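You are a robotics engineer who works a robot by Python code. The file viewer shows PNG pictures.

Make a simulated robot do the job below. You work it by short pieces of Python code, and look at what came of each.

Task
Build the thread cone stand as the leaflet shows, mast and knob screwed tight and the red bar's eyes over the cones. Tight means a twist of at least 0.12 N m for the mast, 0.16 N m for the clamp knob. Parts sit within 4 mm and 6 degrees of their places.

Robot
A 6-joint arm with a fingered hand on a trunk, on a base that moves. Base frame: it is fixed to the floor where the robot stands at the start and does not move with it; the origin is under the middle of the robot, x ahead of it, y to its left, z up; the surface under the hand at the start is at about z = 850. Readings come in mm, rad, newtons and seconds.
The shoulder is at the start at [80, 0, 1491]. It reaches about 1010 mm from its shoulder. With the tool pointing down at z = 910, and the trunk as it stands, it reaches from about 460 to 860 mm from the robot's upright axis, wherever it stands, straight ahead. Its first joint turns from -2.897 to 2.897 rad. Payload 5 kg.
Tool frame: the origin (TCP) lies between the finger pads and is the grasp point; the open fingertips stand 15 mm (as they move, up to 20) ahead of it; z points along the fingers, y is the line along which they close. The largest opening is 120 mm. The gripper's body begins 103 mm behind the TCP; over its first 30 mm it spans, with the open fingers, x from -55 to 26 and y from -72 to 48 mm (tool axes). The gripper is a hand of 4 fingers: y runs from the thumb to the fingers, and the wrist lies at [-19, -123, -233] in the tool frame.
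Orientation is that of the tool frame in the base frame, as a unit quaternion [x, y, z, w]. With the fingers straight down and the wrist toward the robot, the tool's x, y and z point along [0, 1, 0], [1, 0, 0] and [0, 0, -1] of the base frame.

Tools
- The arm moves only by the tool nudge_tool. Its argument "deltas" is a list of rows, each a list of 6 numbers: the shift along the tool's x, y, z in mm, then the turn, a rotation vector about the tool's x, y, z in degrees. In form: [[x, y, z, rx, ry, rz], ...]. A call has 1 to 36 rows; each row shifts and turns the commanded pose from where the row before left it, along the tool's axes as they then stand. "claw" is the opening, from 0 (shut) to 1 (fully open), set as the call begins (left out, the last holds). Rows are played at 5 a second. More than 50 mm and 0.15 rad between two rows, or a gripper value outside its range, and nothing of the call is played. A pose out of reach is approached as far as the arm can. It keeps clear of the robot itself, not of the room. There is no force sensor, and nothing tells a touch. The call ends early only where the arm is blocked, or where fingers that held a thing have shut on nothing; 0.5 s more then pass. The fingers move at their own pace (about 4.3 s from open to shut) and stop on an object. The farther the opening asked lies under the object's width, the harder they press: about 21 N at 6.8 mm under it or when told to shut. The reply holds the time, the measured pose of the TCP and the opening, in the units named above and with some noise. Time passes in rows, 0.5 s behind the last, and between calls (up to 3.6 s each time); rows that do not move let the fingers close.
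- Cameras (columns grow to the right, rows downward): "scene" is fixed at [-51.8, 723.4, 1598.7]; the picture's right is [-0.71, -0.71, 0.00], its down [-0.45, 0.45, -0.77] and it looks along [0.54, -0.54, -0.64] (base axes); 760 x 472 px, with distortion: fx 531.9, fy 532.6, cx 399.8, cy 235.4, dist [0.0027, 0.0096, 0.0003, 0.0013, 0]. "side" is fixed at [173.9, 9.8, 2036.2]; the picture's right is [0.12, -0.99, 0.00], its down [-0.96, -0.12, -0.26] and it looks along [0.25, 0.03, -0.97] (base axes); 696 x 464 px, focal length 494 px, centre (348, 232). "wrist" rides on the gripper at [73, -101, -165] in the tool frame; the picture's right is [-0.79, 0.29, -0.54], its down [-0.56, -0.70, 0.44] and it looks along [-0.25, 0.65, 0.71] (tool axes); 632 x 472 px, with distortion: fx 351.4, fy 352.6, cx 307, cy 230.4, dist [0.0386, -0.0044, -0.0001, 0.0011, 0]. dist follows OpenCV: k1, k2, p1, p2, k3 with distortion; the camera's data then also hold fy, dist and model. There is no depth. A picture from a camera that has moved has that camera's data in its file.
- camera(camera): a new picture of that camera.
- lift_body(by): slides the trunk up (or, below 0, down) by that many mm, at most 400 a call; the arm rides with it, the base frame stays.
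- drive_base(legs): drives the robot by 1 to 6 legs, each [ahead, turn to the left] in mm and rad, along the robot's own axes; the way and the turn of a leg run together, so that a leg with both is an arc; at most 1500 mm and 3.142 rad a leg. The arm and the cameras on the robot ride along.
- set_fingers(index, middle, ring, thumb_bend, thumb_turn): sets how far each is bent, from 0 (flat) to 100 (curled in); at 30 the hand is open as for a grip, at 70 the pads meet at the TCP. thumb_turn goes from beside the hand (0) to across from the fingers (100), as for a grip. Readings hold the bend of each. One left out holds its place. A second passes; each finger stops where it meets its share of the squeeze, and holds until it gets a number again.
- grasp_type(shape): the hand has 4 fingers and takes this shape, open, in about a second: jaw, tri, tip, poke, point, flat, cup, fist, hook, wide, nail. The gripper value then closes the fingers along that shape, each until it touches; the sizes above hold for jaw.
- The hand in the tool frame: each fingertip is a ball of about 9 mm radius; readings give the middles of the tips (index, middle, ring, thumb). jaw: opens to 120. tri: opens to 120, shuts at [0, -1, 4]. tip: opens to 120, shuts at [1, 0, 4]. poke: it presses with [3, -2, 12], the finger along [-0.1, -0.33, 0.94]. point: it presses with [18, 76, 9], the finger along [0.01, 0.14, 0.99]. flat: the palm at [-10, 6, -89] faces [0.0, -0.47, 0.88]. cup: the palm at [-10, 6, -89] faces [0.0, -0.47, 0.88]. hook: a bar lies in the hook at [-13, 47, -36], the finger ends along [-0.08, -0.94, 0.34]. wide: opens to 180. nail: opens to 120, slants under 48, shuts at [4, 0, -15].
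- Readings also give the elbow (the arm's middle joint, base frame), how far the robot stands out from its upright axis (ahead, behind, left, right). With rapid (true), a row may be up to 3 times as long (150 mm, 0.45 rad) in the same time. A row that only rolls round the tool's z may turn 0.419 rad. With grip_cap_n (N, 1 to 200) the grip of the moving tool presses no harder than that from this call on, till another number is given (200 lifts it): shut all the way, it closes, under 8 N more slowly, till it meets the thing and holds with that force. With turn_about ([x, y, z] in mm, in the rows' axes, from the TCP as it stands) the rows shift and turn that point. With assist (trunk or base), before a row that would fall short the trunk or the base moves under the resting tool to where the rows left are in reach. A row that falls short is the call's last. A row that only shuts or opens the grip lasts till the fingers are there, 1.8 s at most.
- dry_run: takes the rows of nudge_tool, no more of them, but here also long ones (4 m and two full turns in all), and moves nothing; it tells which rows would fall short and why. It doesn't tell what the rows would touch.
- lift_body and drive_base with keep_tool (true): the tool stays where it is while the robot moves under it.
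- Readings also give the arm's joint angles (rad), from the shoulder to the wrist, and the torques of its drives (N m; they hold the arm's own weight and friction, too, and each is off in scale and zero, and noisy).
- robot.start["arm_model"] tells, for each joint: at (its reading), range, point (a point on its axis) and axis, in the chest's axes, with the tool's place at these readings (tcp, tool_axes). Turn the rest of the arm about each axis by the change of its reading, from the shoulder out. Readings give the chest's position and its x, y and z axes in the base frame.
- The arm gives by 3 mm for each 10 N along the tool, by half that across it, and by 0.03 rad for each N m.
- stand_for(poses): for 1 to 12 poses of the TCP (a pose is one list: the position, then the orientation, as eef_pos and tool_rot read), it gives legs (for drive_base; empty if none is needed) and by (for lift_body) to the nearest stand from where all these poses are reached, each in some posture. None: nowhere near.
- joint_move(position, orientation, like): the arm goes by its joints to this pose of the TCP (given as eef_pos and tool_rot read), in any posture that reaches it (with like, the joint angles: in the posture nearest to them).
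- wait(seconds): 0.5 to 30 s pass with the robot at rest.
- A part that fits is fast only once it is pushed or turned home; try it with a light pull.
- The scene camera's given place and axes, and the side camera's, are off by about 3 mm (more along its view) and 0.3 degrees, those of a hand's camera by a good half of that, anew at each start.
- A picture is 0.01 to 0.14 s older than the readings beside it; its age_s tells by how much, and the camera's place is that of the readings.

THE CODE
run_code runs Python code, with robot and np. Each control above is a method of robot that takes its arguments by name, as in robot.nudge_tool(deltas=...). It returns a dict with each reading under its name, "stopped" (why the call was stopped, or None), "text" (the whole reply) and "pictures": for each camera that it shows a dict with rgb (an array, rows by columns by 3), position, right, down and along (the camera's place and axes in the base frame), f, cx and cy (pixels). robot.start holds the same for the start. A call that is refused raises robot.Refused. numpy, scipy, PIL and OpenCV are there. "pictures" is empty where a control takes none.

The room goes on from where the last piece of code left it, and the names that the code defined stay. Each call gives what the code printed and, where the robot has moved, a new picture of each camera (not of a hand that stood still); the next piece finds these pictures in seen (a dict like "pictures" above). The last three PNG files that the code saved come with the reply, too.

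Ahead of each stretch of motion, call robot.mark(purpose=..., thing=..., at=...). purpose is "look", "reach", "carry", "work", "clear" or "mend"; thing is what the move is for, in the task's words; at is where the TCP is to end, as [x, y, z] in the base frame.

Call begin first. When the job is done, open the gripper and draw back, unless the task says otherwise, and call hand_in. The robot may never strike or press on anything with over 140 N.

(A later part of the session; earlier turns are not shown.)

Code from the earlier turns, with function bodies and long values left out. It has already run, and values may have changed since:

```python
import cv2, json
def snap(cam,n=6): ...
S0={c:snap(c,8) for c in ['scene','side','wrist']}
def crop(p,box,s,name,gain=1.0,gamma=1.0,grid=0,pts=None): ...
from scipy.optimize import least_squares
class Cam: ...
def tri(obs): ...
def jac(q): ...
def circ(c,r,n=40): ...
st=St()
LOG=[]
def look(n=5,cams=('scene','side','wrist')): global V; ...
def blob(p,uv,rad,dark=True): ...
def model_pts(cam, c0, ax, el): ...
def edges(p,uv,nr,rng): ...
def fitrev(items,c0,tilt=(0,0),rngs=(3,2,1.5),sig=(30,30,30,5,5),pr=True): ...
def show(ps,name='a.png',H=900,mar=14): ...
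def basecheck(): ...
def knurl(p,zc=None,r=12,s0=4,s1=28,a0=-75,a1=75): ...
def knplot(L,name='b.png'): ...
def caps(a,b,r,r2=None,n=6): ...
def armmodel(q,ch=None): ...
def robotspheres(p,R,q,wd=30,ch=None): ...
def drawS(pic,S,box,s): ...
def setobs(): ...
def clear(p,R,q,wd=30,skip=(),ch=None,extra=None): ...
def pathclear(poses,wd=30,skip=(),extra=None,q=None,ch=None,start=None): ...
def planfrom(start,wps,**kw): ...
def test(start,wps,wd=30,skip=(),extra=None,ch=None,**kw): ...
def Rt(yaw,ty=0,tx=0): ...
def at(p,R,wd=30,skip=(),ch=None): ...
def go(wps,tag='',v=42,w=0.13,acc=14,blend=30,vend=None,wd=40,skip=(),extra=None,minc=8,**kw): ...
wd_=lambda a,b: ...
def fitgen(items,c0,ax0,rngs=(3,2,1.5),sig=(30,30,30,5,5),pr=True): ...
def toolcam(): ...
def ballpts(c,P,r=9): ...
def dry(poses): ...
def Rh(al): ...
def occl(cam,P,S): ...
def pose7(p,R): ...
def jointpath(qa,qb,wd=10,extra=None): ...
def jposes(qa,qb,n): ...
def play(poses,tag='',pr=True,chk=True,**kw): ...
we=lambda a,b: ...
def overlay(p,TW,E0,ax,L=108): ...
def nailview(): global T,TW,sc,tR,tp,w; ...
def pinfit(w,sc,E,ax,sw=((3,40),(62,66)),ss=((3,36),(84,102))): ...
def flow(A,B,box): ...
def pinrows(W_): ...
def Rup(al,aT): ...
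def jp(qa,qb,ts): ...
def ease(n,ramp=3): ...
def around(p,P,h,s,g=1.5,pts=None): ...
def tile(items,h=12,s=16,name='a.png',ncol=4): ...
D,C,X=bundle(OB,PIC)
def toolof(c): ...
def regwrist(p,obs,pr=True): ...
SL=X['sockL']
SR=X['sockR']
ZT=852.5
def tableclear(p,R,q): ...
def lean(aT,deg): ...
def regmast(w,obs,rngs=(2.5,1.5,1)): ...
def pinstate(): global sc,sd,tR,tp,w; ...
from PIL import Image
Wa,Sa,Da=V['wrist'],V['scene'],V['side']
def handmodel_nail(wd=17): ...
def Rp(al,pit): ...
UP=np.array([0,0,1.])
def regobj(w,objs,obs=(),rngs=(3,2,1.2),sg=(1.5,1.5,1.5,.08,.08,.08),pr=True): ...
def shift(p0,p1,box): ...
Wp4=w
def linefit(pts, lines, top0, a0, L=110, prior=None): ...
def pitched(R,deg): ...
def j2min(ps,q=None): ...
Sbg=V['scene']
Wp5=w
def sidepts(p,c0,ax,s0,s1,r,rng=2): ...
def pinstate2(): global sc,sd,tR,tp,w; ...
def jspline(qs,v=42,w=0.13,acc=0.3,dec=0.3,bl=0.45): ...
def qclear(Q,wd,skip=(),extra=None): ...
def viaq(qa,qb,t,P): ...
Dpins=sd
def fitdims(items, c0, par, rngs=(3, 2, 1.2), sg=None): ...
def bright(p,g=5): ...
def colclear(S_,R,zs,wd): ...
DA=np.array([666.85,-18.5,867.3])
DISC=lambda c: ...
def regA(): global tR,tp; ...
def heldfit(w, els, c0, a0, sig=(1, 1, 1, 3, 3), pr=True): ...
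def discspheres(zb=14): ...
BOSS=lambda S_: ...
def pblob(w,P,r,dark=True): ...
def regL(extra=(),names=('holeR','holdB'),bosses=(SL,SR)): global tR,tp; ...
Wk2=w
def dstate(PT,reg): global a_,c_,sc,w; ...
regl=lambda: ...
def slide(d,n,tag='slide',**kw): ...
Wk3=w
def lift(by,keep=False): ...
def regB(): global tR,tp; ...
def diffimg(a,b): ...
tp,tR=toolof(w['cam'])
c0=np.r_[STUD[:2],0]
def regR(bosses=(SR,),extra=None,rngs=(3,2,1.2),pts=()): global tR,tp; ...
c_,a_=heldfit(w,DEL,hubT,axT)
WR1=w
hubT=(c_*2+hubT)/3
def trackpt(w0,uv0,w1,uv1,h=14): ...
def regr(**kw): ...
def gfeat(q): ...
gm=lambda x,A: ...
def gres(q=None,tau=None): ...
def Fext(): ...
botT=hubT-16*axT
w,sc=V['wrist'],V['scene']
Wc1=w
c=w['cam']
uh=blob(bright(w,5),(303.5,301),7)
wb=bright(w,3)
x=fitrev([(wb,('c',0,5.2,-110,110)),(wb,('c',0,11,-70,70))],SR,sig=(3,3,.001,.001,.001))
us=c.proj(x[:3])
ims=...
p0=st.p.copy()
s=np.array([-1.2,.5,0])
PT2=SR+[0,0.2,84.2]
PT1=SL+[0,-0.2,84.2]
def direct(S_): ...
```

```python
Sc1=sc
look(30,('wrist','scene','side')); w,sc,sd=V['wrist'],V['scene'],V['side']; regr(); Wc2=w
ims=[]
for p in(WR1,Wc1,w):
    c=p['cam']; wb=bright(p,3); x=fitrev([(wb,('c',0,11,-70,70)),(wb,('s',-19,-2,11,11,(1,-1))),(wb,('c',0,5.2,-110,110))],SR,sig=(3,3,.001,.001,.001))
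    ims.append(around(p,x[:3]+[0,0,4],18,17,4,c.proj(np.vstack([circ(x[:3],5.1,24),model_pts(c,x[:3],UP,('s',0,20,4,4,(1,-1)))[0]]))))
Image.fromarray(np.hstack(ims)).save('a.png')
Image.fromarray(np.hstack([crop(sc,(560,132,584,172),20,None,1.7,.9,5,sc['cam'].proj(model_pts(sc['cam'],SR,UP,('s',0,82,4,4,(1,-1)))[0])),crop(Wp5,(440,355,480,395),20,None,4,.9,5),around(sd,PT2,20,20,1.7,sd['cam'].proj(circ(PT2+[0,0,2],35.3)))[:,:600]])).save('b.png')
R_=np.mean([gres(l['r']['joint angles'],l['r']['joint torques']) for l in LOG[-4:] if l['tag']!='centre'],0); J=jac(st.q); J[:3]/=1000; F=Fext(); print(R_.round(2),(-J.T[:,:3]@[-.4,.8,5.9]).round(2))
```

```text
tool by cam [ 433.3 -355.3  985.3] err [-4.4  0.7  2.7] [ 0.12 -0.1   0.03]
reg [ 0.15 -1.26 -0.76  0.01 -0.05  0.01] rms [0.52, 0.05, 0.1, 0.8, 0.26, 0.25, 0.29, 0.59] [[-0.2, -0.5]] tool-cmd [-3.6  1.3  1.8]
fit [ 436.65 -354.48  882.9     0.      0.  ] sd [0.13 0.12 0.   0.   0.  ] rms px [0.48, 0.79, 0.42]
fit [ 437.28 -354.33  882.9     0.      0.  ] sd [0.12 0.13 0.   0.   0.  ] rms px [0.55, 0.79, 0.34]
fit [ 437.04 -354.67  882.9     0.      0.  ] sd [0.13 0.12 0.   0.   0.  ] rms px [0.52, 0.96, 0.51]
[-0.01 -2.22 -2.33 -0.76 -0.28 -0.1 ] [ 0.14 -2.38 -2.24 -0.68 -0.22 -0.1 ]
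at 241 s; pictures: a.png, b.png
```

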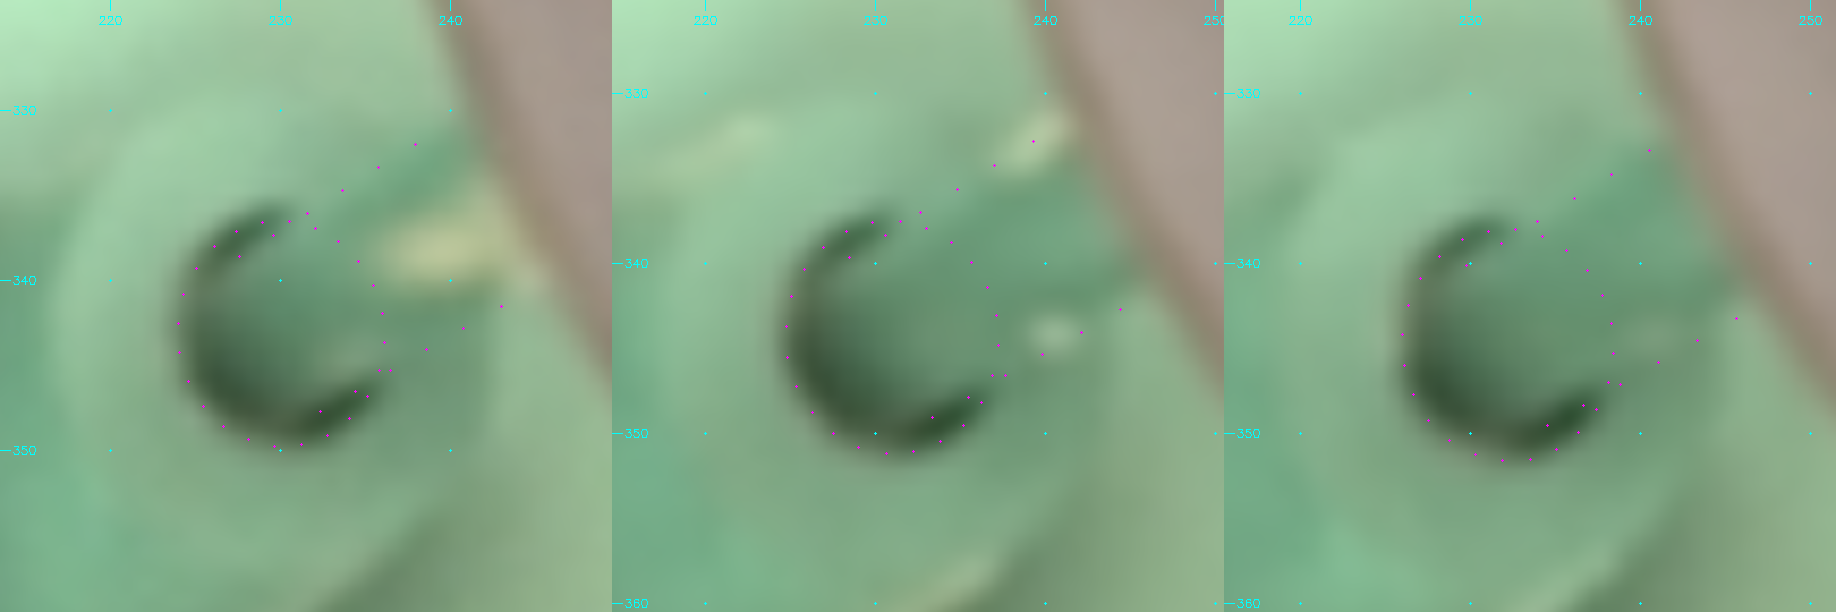

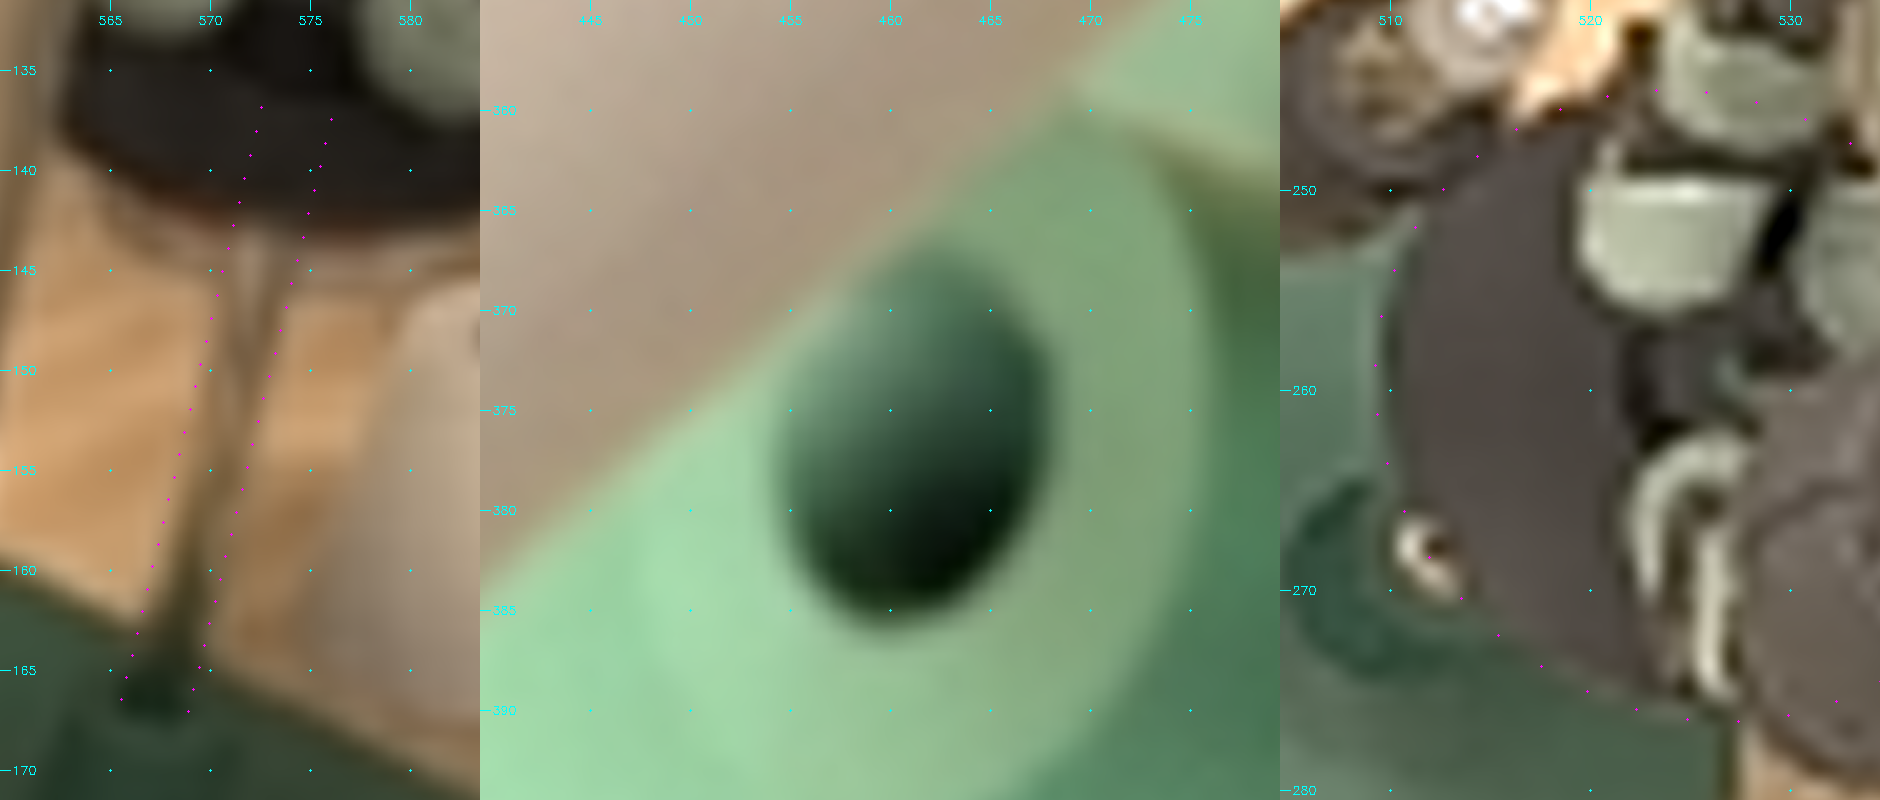

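```python
def rimfit(p,c0,segs,r0=35.0,sr=0.01):
    x=np.r_[c0[:2],r0]
    def mk(x):
        o=[model_pts(p['cam'],np.r_[x[:2],c0[2]],UP,('c',s,x[2],a,a+11.9)) for s,a0,a1 in segs for a in np.arange(a0,a1-11,12)]; return np.vstack([k[0] for k in o]),np.vstack([k[1] for k in o])
    for rng in(1.5,1,1):
        P,Q=mk(x); uv=p['cam'].proj(P); tg=p['cam'].proj(Q)-uv; tg/=np.linalg.norm(tg,axis=1)[:,None]; nr=np.c_[-tg[:,1],tg[:,0]]; e,ww=edges(p,uv,nr,rng)
        s=least_squares(lambda x:np.r_[((p['cam'].proj(mk(x)[0])-e)*nr).sum(1)*ww/0.3,(x[2]-r0)/sr],x,loss='cauchy'); x=s.x
    p['ov']=[p['cam'].proj(mk(x)[0]),]; return x,np.sqrt(np.diag(np.linalg.inv(s.jac.T@s.jac)))
sb=bright(sd,2.0)
x,s_=rimfit(sb,SL,[(0,-90,90),(3,90,270)],sr=2); print('disc1 side',x[:2]-SL[:2],x[2],s_); r1=x[2]; o1=sb['ov']
pin=sd['cam'].atz(blob(Dpins,(524.9,261),1.6,False),PT2[2]); print('pin',pin-SR,'pin1',sd['cam'].atz(blob(sd,(466.9,248.4),1.6,False),PT1[2])-SL)
for segs in([(0,-60,-12),(0,12,60)],[(0,-60,-12),(0,12,60),(3,88,104)],[(0,-60,-12),(0,12,60),(3,-104,-88)]):
    x,s_=rimfit(sb,PT2,segs,r1); print('disc2 side',x[:2]-pin[:2],s_)
crop(sb,(438,235,545,285),17,'a.png',1,1,0,np.vstack(o1+sb['ov']))
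cb=bright(sc,1.5)
x,s_=rimfit(cb,SL,[(0,-90,-40),(0,40,90),(3,90,150),(3,210,270)],sr=2); print('disc1 scene',x[:2]-SL[:2],x[2],s_)
S0['scene']['cam']=sc['cam']; x,s_=rimfit(bright(S0['scene'],1.2),np.r_[DA[:2],ZT],[(0,-90,90),(3,90,270)],sr=2); print('discA scene',x[:2]-DA[:2],x[2])
x,s_=rimfit(cb,PT2,[(0,-50,-10),(0,10,90),(3,90,115)],x[2]); print('disc2 scene',x[:2]-pin[:2],s_)
```

```text
disc1 side [ 0.8109948  -1.28136427] 35.28341449213365 [0.1479616  0.15137961 0.11025072]
pin [ 0.09843771  0.41967569 84.2       ] pin1 [ 0.17468745 -0.07836549 84.2       ]
disc2 side [ 1.33506116 -1.28709241] [0.43134503 0.20812326 0.00999978]
disc2 side [ 1.34089671 -1.28603142] [0.43208829 0.20793137 0.00999979]
disc2 side [ 1.45497422 -1.26915759] [0.33204897 0.19920555 0.00999875]
disc1 scene [ 0.95058811 -2.522044  ] 35.39578277556633 [0.28958344 0.41017767 0.21803161]
discA scene [-0.51336954  0.36828687] 35.38983601895978
disc2 scene [ 2.23119048 -3.37214899] [0.22152288 0.39011306 0.01000147]
at 241 s; pictures: a.png
```

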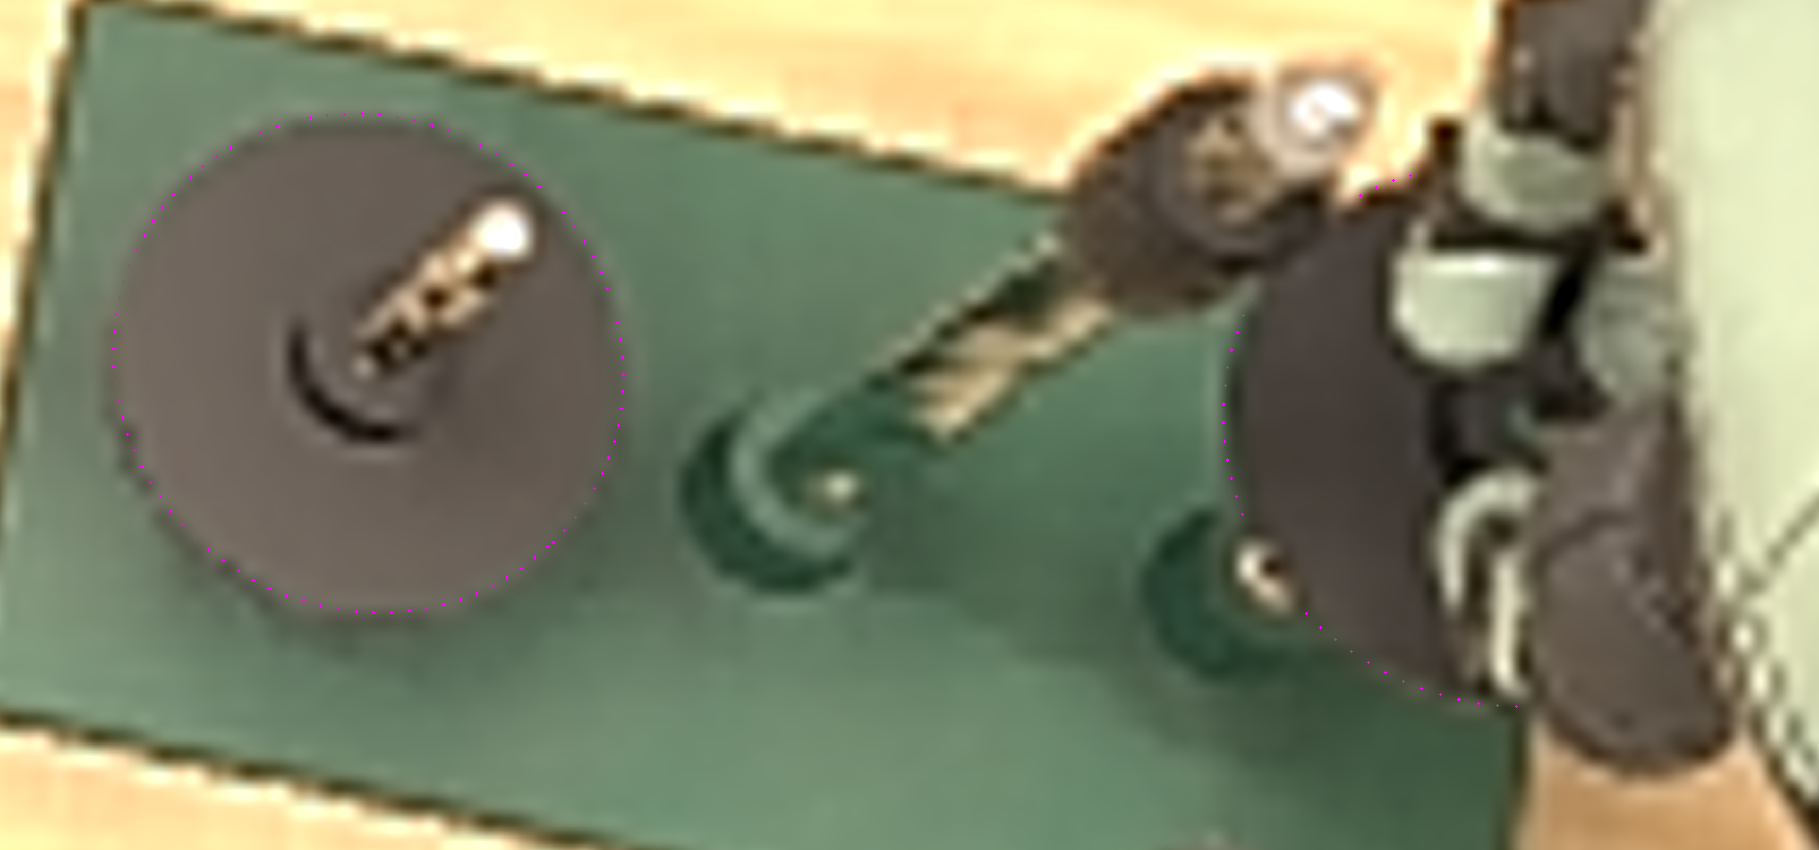

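```python
def sideoff(dzz):
    global sd
    sd=snap('side',24); sd['cam']=Cam(sd,D['side']); sb=bright(sd,2.0)
    x,s_=rimfit(sb,PT2+[0,0,dzz],[(0,-60,-12),(0,12,60),(3,-104,-88)],r1); print('side offset',(x[:2]-pin[:2]).round(2)); return x[:2]-pin[:2]
zc=tp[2]
p0=st.p.copy(); s=np.array([-0.7,-0.4,0])
play([(p0+s+[0,0,5],st.R),(p0+s+[0,0,5],st.R),(p0+s+[0,0,4],st.R)],'centre',pr=False); print(Fext())
dstate(PT2,regr); direct(SR); print(tp[2]-zc); o=sideoff(0.5+tp[2]-zc)
```

```text
[ 0.1 -0.1  0.1]
tool by cam [ 433.4 -356.7  986.3] err [-3.6 -0.2 -0.3] [ 0.19 -0.02  0.05]
reg [-0.48 -0.63 -0.89  0.03 -0.08  0.02] rms [0.52, 0.43, 0.05, 0.69, 0.26, 0.27, 0.38, 0.66] [[-0.3, -0.4]] tool-cmd [-3.4  0.8 -1.7]
held [0.6 3.8 0.2] [-0.004  0.015 -1.   ] hole bottom - pin [-0.5 -1.5  1.5]
by socket [ 0.2 -1.1 85.9]
0.47149296555573983
side offset [ 0.79 -1.97]
at 242 s; pictures: scene, wrist, side, b.png
```

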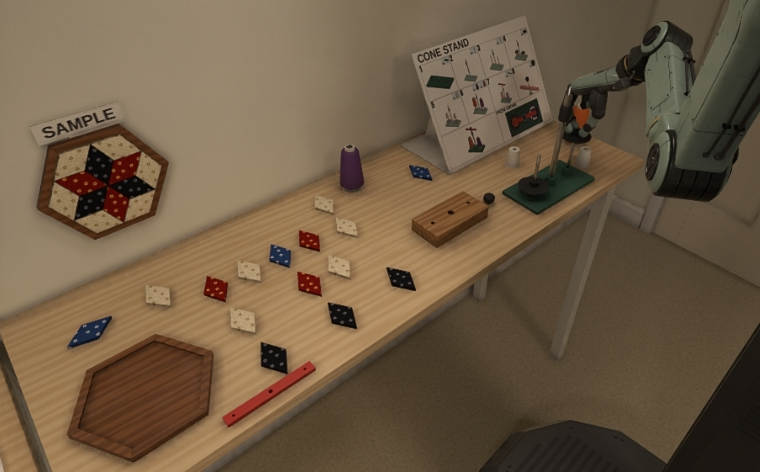

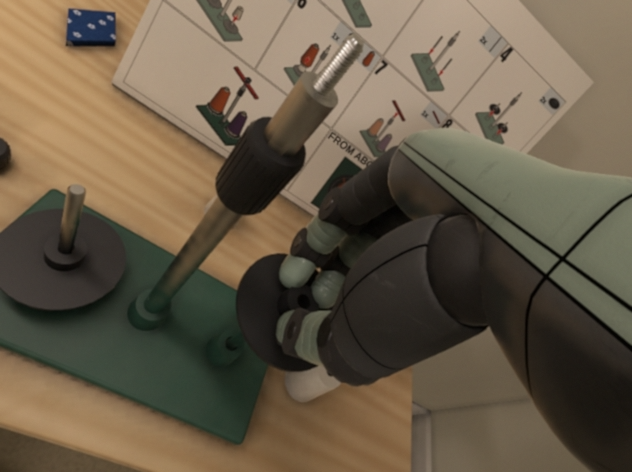

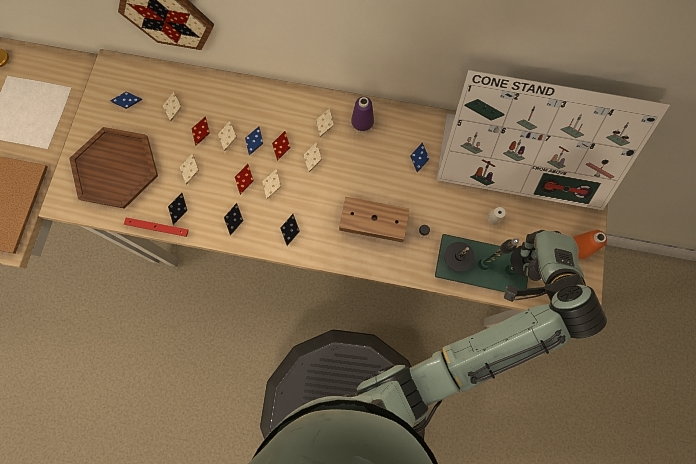

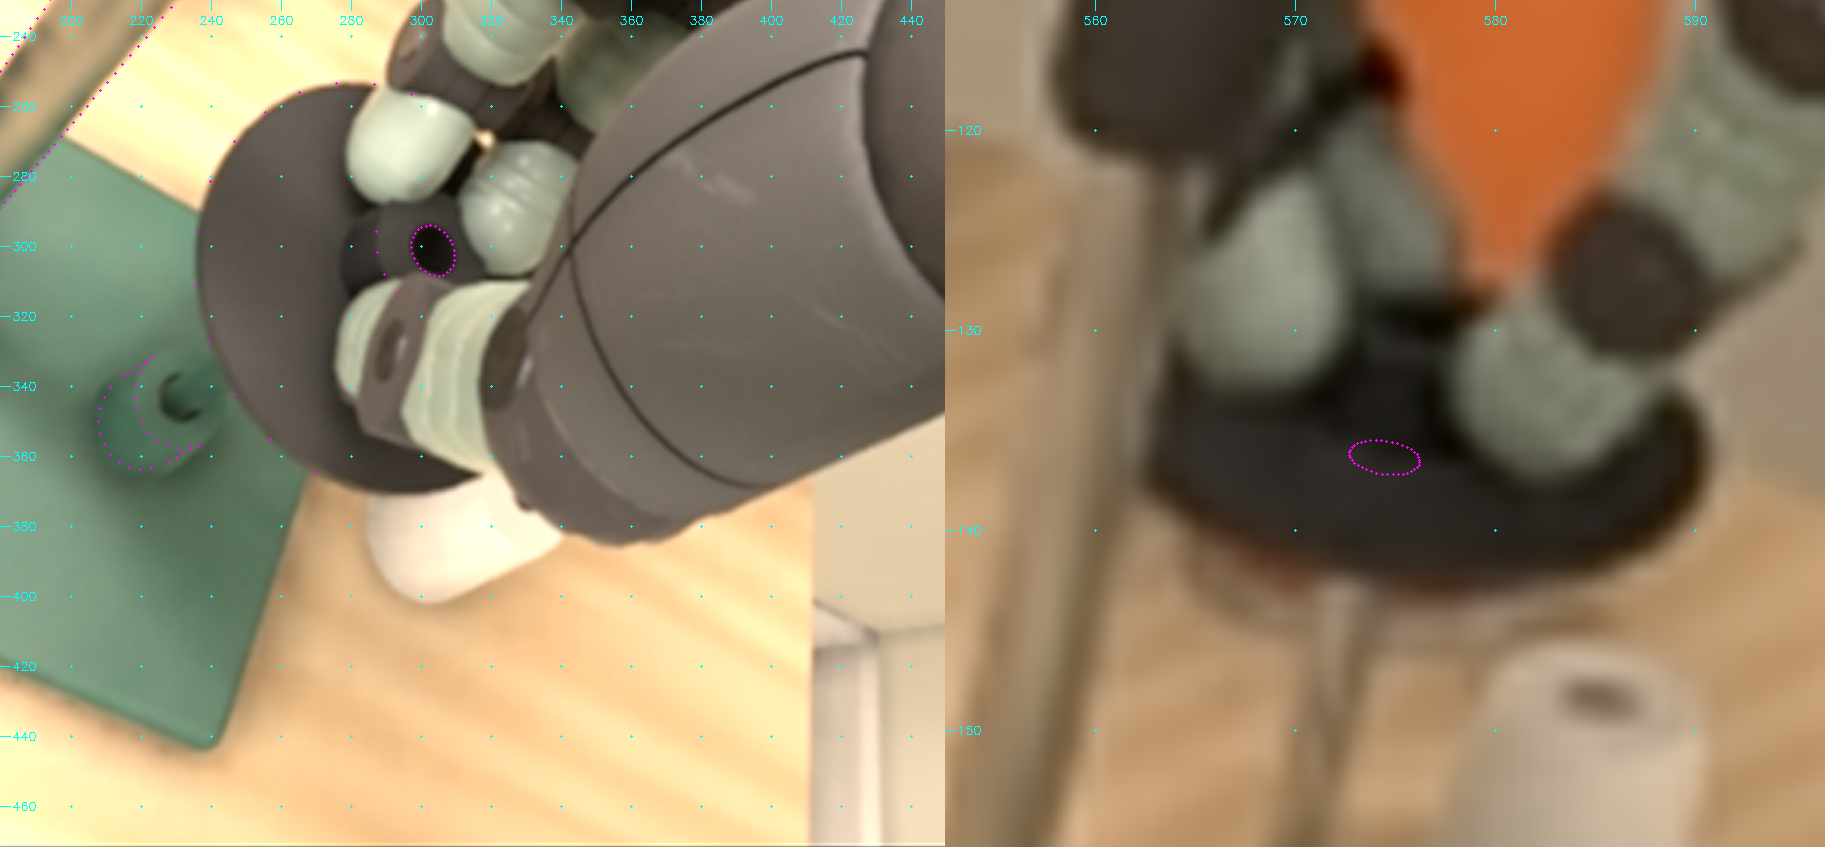

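```python
p0=st.p.copy(); s=np.array([-0.7,1.7,0.2])
play([(p0+s,st.R)],'centre',pr=False); print(Fext())
dstate(PT2,regr); direct(SR); print(tp[2]-zc); o=sideoff(0.5+tp[2]-zc)
```

```text
[-1.1  0.4  1.4]
tool by cam [ 431.  -353.2  987.1] err [-5.3  1.5  0.3] [0.24 0.02 0.17]
reg [ 0.16 -1.08 -0.24 -0.01 -0.01 -0.  ] rms [0.34, 0.13, 0.06, 0.71, 0.24, 0.25, 0.29, 0.48] [[-0.1, -0.4]] tool-cmd [-4.3  1.7 -0.9]
held [0.6 3.7 0.2] [-0.     0.013 -1.   ] hole bottom - pin [-2.1  1.2  2.5]
by socket [-1.3  1.5 86.9]
1.4362511647448173
side offset [-1.64  0.7 ]
at 242 s; pictures: scene, wrist, side, b.png
```

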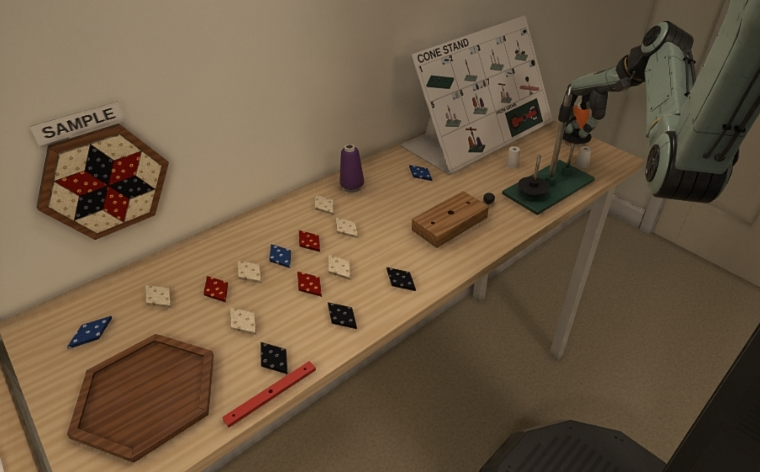

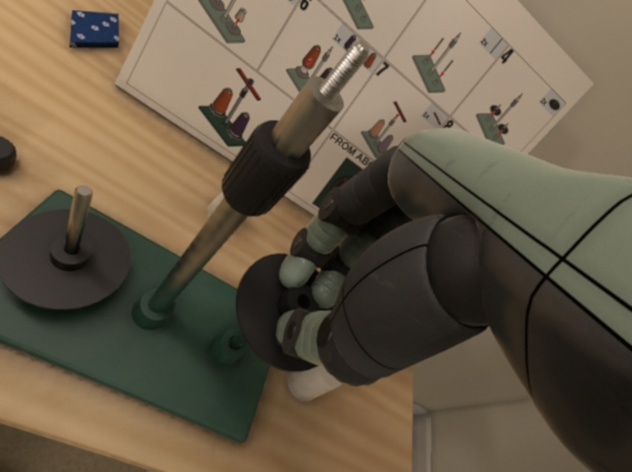

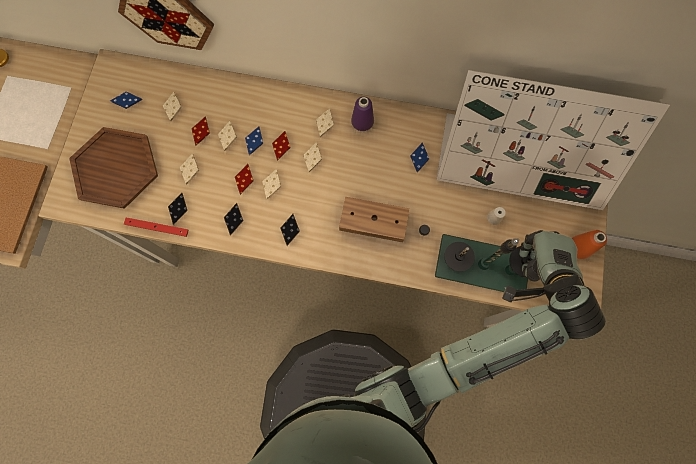

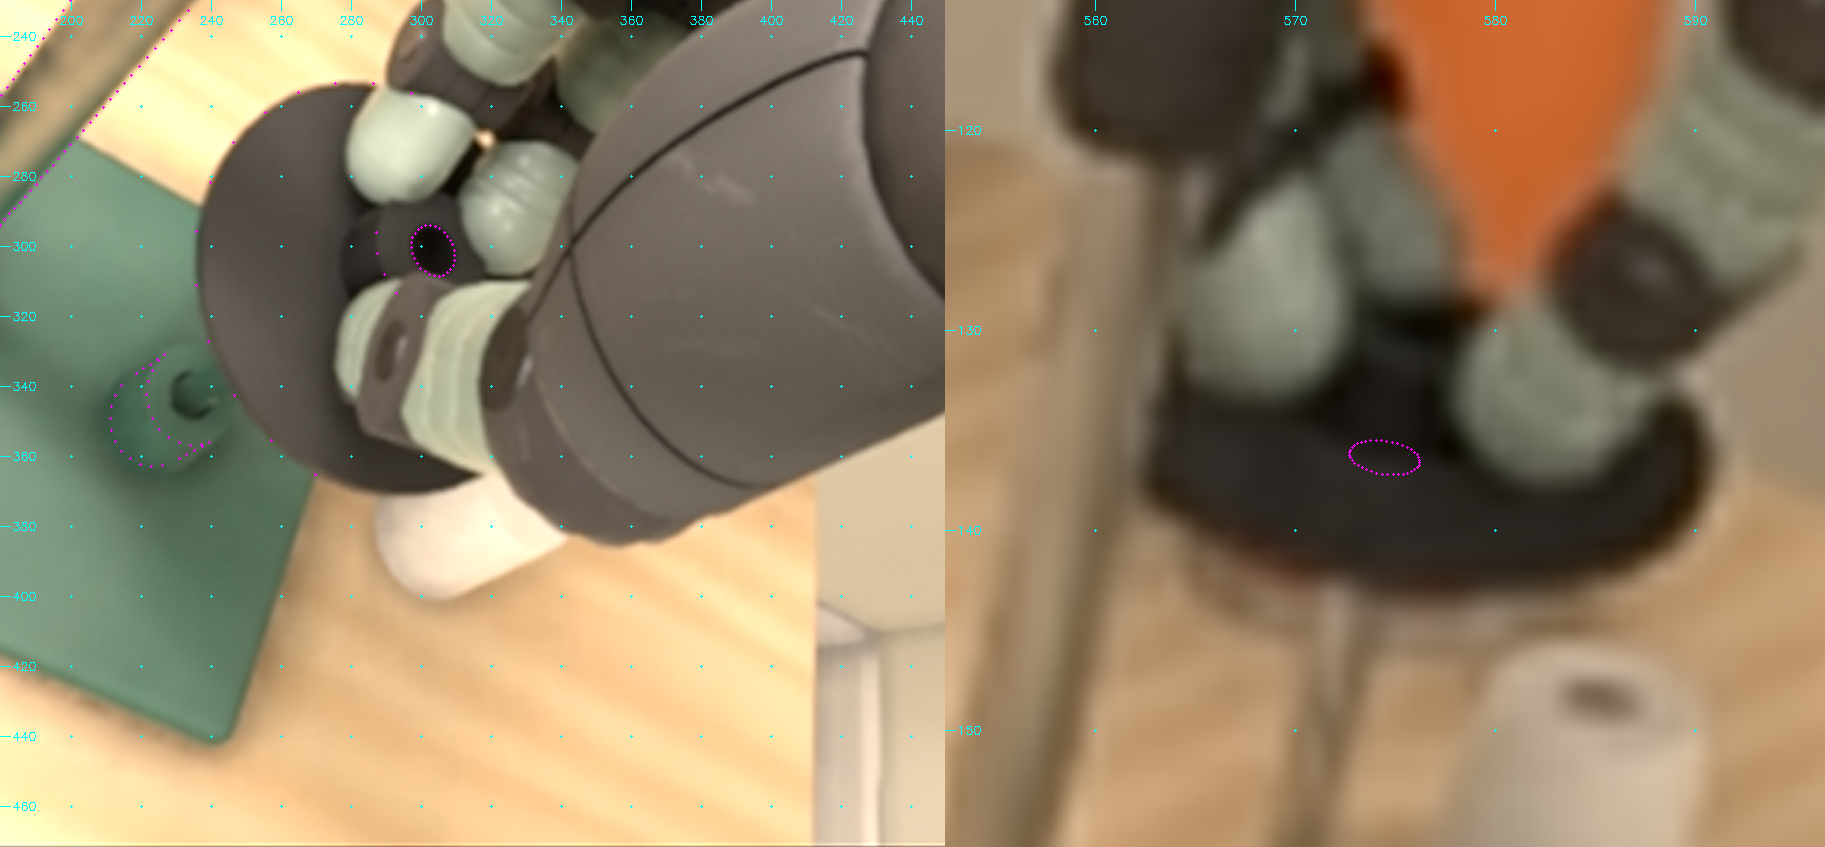

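```python
p0=st.p.copy(); s=np.array([0.35,-0.1,0])
play([(p0+s+[0,0,z],st.R) for z in(-1.2,-2.6,-4.2)],'on',pr=False); print(Fext())
dstate(PT2,regr); direct(SR); print(tp[2]-zc); o=sideoff(0.5+tp[2]-zc)
```

```text
[-0.   0.2 -0. ]
tool by cam [ 432.4 -353.   983. ] err [-4.3  1.8  0.4] [0.16 0.06 0.06]
reg [ 0.18 -0.83 -0.3   0.02 -0.1   0.05] rms [0.42, 0.19, 0.06, 0.74, 0.25, 0.39, 0.38, 0.52] [[-0.2, -0.5]] tool-cmd [-3.5  2.2 -1. ]
held [0.6 3.7 0.1] [-0.001  0.014 -1.   ] hole bottom - pin [-1.   1.6 -1.8]
by socket [-0.1  1.8 82.7]
-2.838971200328274
side offset [-0.5   0.88]
at 243 s; pictures: scene, wrist, side, b.png
```

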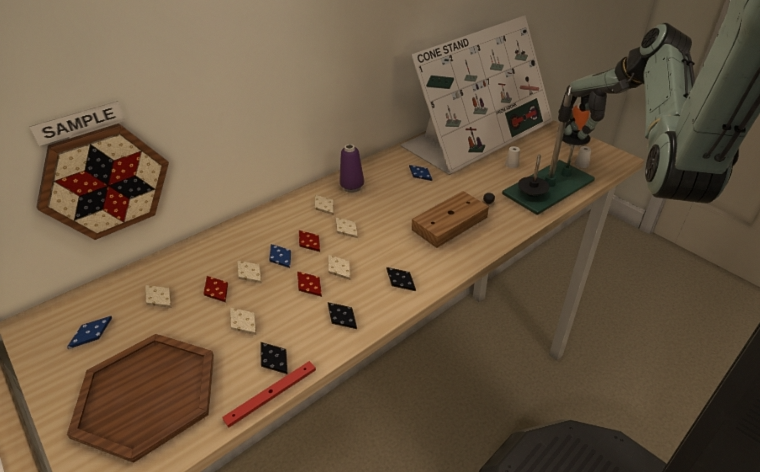

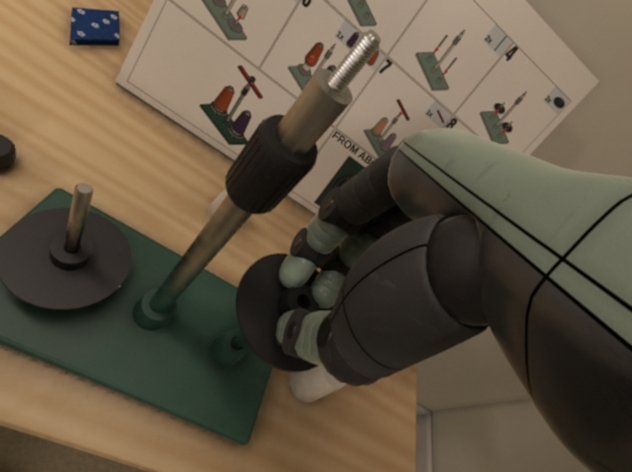

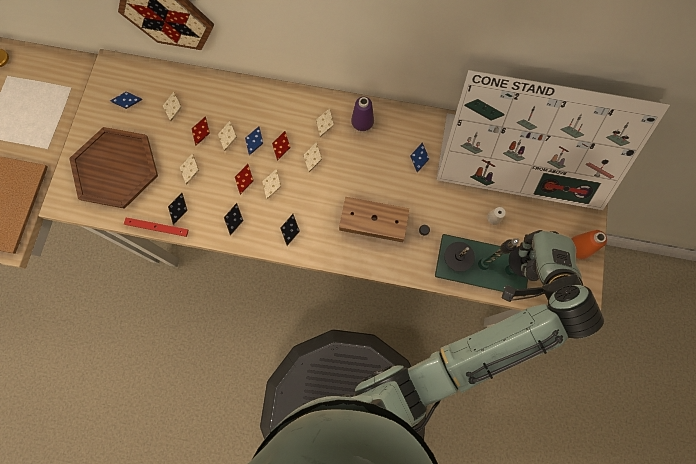

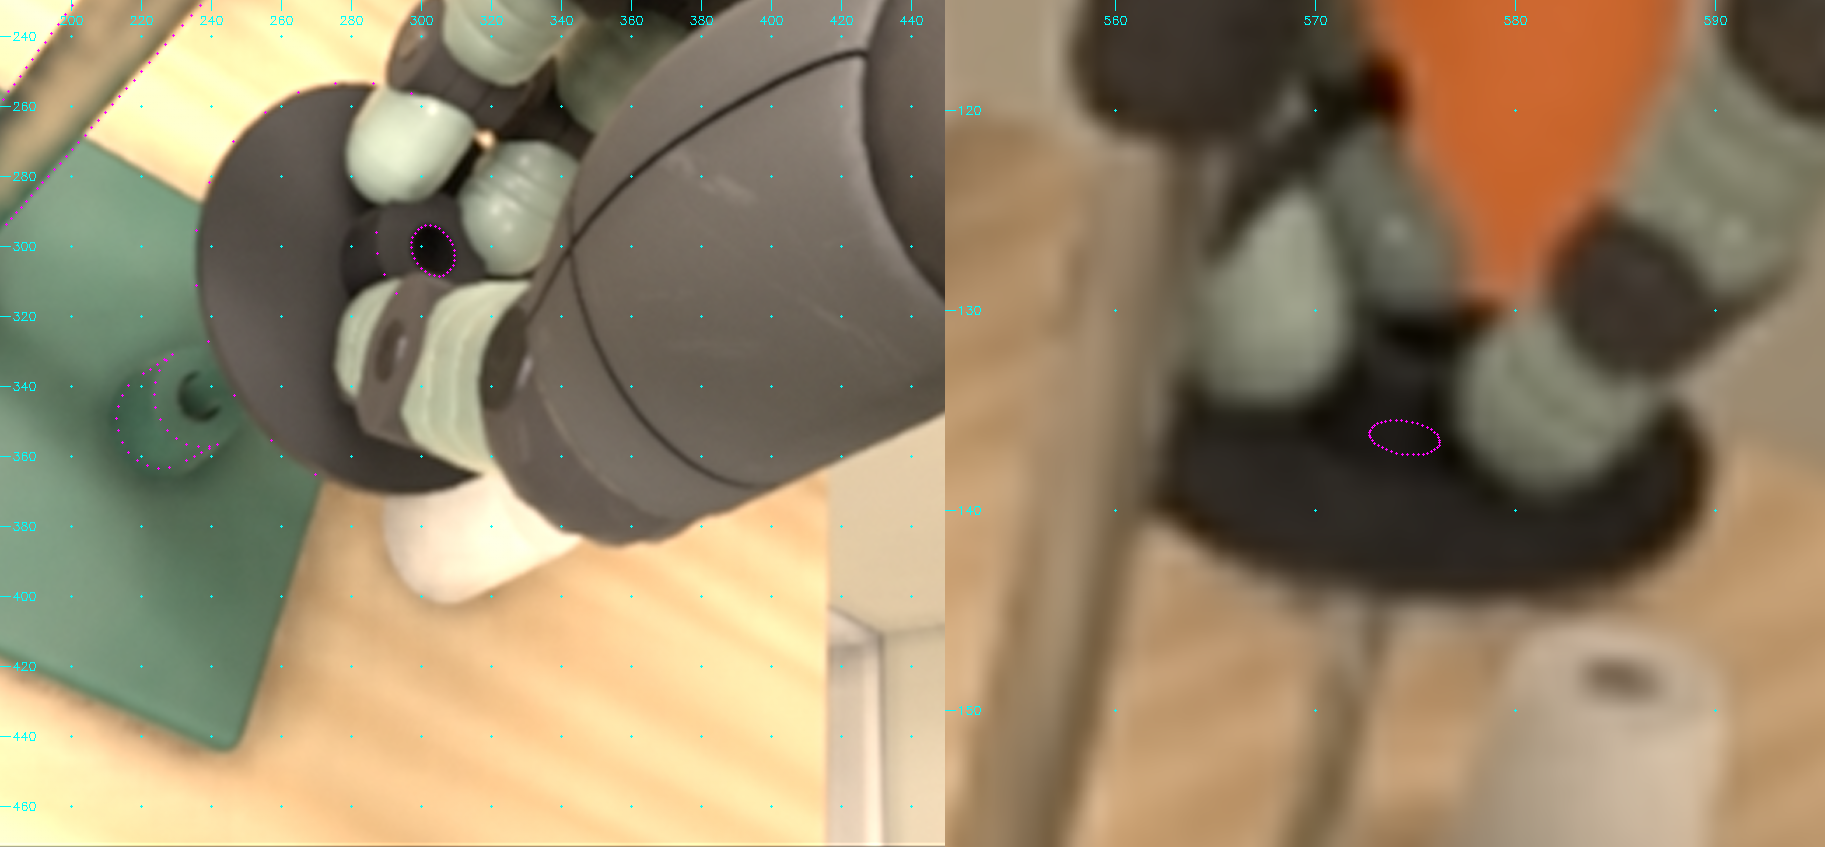

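```python
slide([.2,-.4,-22],4); F=Fext(); print(F); assert np.linalg.norm(F)<4
slide([0,-.2,-52],6); F=Fext(); print(F)
look(12); w,sc,sd=V['wrist'],V['scene'],V['side']; WR2=w
wb=bright(w,1.5); tp,tR=regobj(wb,[(c0,('s',915,985,7,7,(1,-1))),(SL,('c',4,35.3,95,150))],[(PT1,trackpt(WR1,(81.5,194.5),w,w['cam'].proj(PT1),9))] if 15<w['cam'].proj(PT1)[0] else [],rngs=(5,3,2,1.2)); print(tp+tR@botT-SR)
crop(w,(0,0,632,472),2.5,'a.png',1.6,.8,0,np.vstack(wb['ov']))
```

```text
[-0.1 -0.  -0. ]
[-0.8  0.5  0.9]
tool by cam [ 433.3 -351.5  909. ] err [-3.5  3.9  0.3] [ 0.17 -0.03  0.13]
reg [ 1.12  0.62 -1.94 -0.01 -0.02  0.01] rms [0.18, 0.63] [[0.1, -0.1]] tool-cmd [-4.8  3.2  0.1]
[-1.98786722  2.11304326  9.47100161]
at 246 s; pictures: scene, wrist, side, a.png
```

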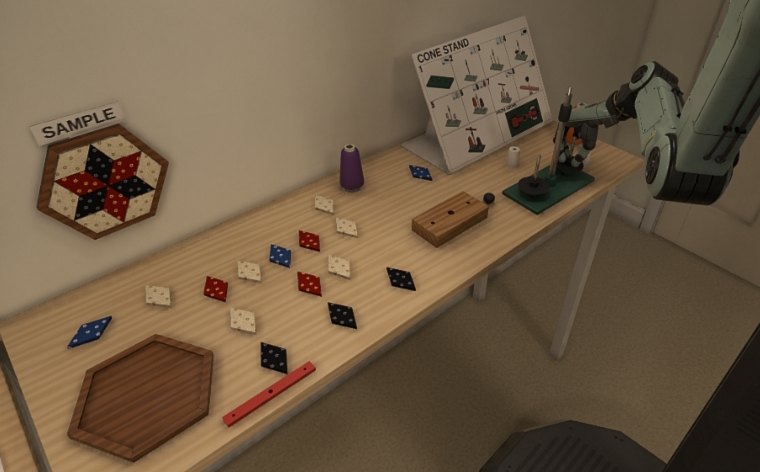

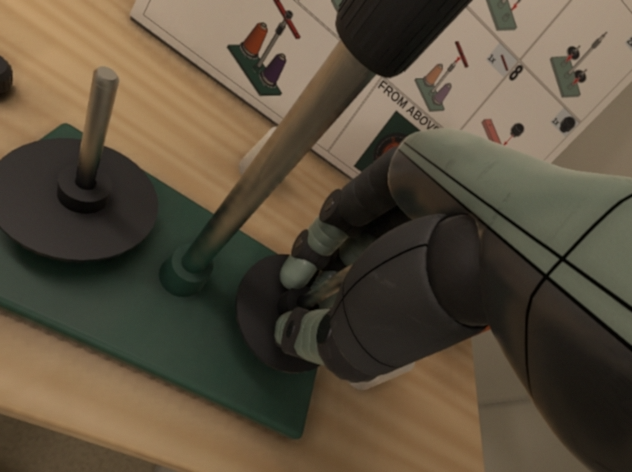

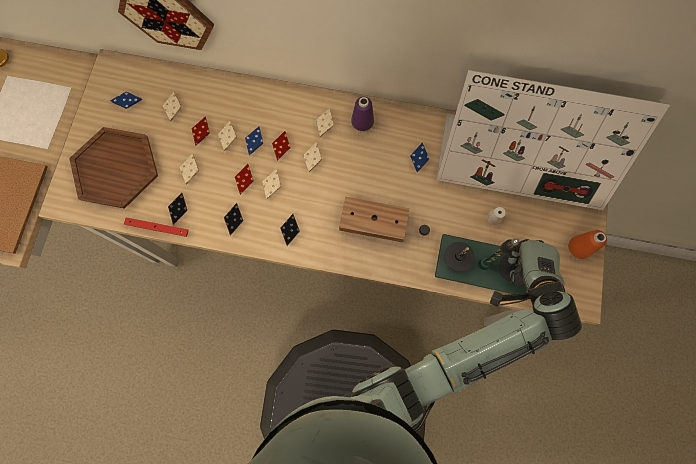

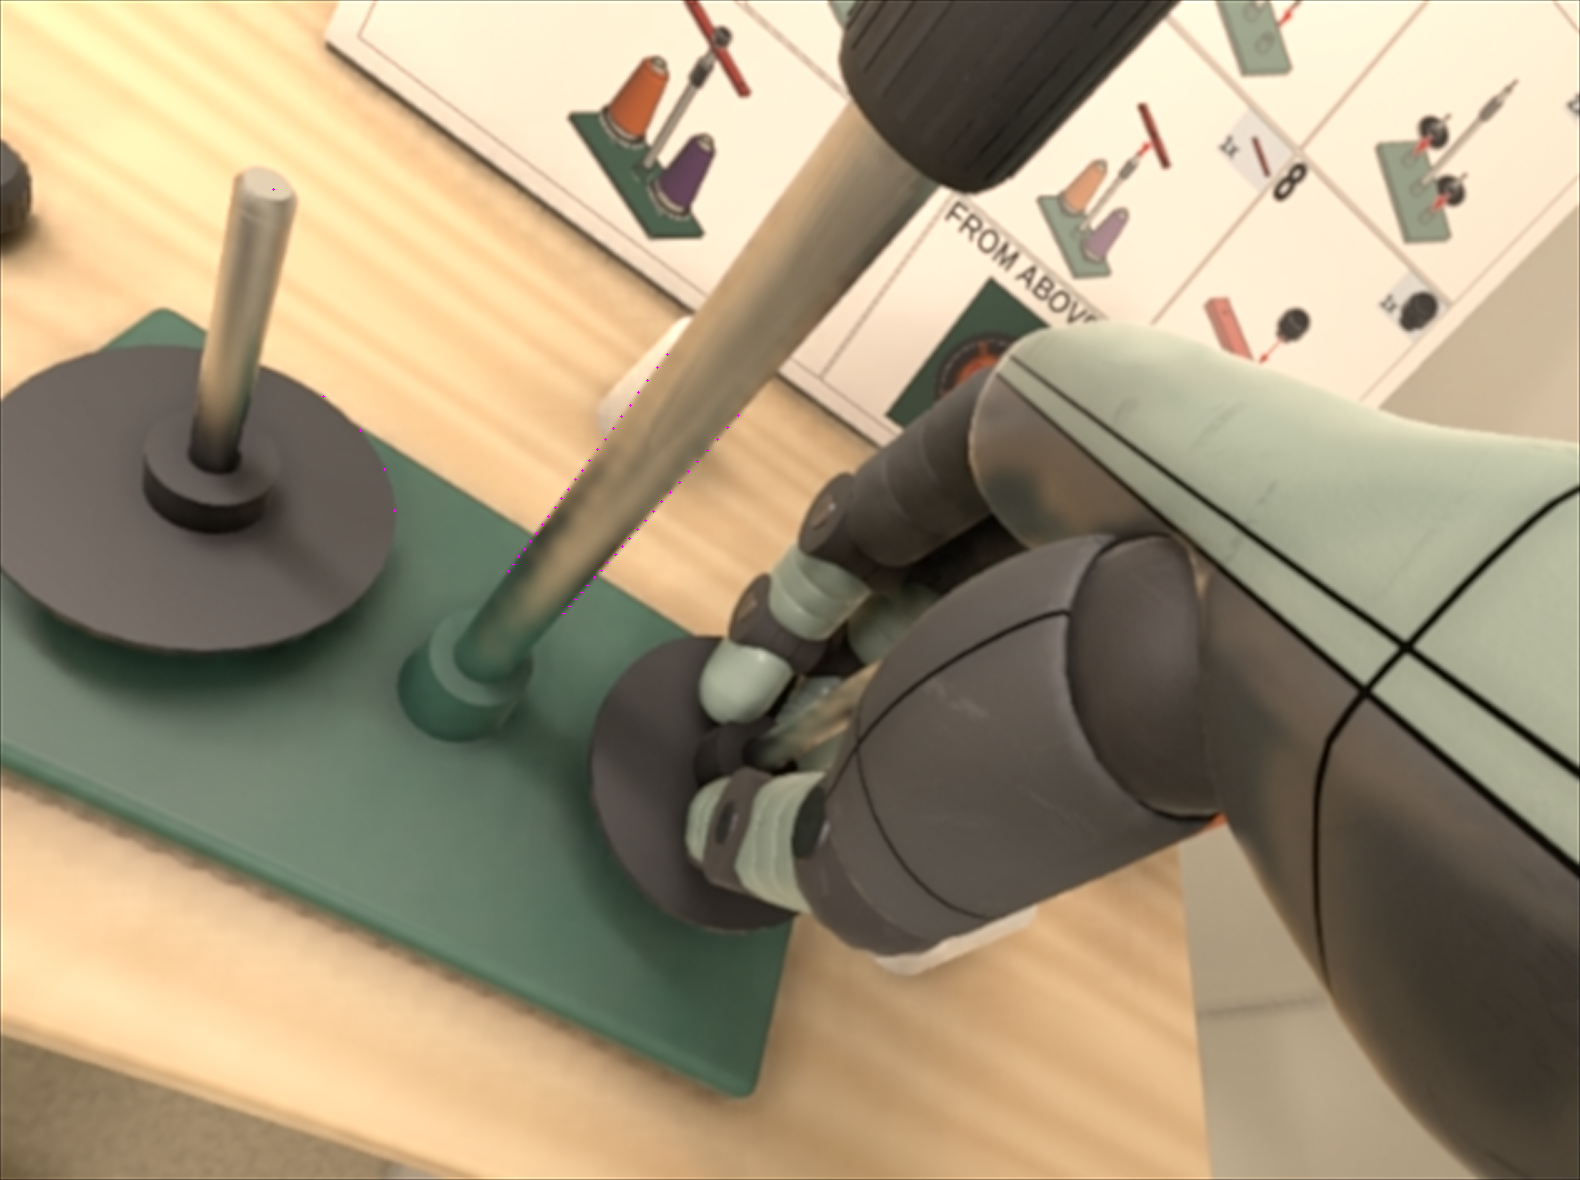

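```python
slide([1,-1.2,-8.3],3); print(Fext(),st.mp-st.p)
HB=X['holdB']; HA=X['holdA']
look(12,('scene','side')); sc,sd=V['scene'],V['side']
Sbg['cam']=sc['cam']
sil=lambda d:('s',5,40,d['r5'],d['r40'],(1,-1))
xyB,dB=fitdims([(Wk2,sil),(Wk3,sil),(Sbg,sil),(Wk2,lambda d:('c',d['H'],d['h'],-180,170)),(Wk3,lambda d:('c',d['H'],d['h'],-180,170)),(Dpins,lambda d:('c',d['H'],d['h'],-180,170)),(Wk3,lambda d:('c',d['H'],d['rt'],-180,170))],np.r_[HB[:2],ZT],dict(r5=17,r40=13.5,H=44,h=4.5,rt=13))
xyA,dA=fitdims([(Wp4,sil),(Sbg,sil),(Wp4,lambda d:('c',d['H'],d['h'],-180,170)),(sd,lambda d:('c',d['H'],d['h'],-180,170)),(sd,lambda d:('c',d['H'],d['rt'],100,260))],np.r_[HA[:2],ZT],dict(r5=17,r40=13.5,H=44,h=4.5,rt=13))
show([Wk2,Wk3,Wp4],'a.png',H=600)
def rectleaf(p,s=3):
    TLp,TRp,BLp=X['TL'],X['TR'],X['leafBL']; u=(TRp-TLp); v=(BLp-TLp); W_=int(np.linalg.norm(u)*s); H_=int(np.linalg.norm(v)*s)
    a,b=np.meshgrid(np.linspace(0,1,W_),np.linspace(0,1,H_)); uv=p['cam'].proj(TLp+a.reshape(-1,1)*u+b.reshape(-1,1)*v).reshape(H_,W_,2).astype(np.float32)
    return np.clip(cv2.remap(p['rgbf'],uv[...,0],uv[...,1],cv2.INTER_CUBIC)*1.4,0,255).astype('uint8')
Image.fromarray(rectleaf(Wa,4)).save('b.png')
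```

```text
[-1.   0.5  3. ] [-2.54281562  2.72823464  0.27259919]
[ 442.59 -441.21] {'r5': 17.77, 'r40': 14.02, 'H': 43.37, 'h': 4.15, 'rt': 13.43} [0.69, 0.6, 0.17, 0.18, 0.14, 0.2, 0.14]
[ 568.86 -313.73] {'r5': 17.53, 'r40': 13.67, 'H': 43.46, 'h': 4.34, 'rt': 13.25} [0.17, 0.14, 0.27, 0.23, 0.15]
at 247 s; pictures: scene, wrist, side, a.png, b.png
```

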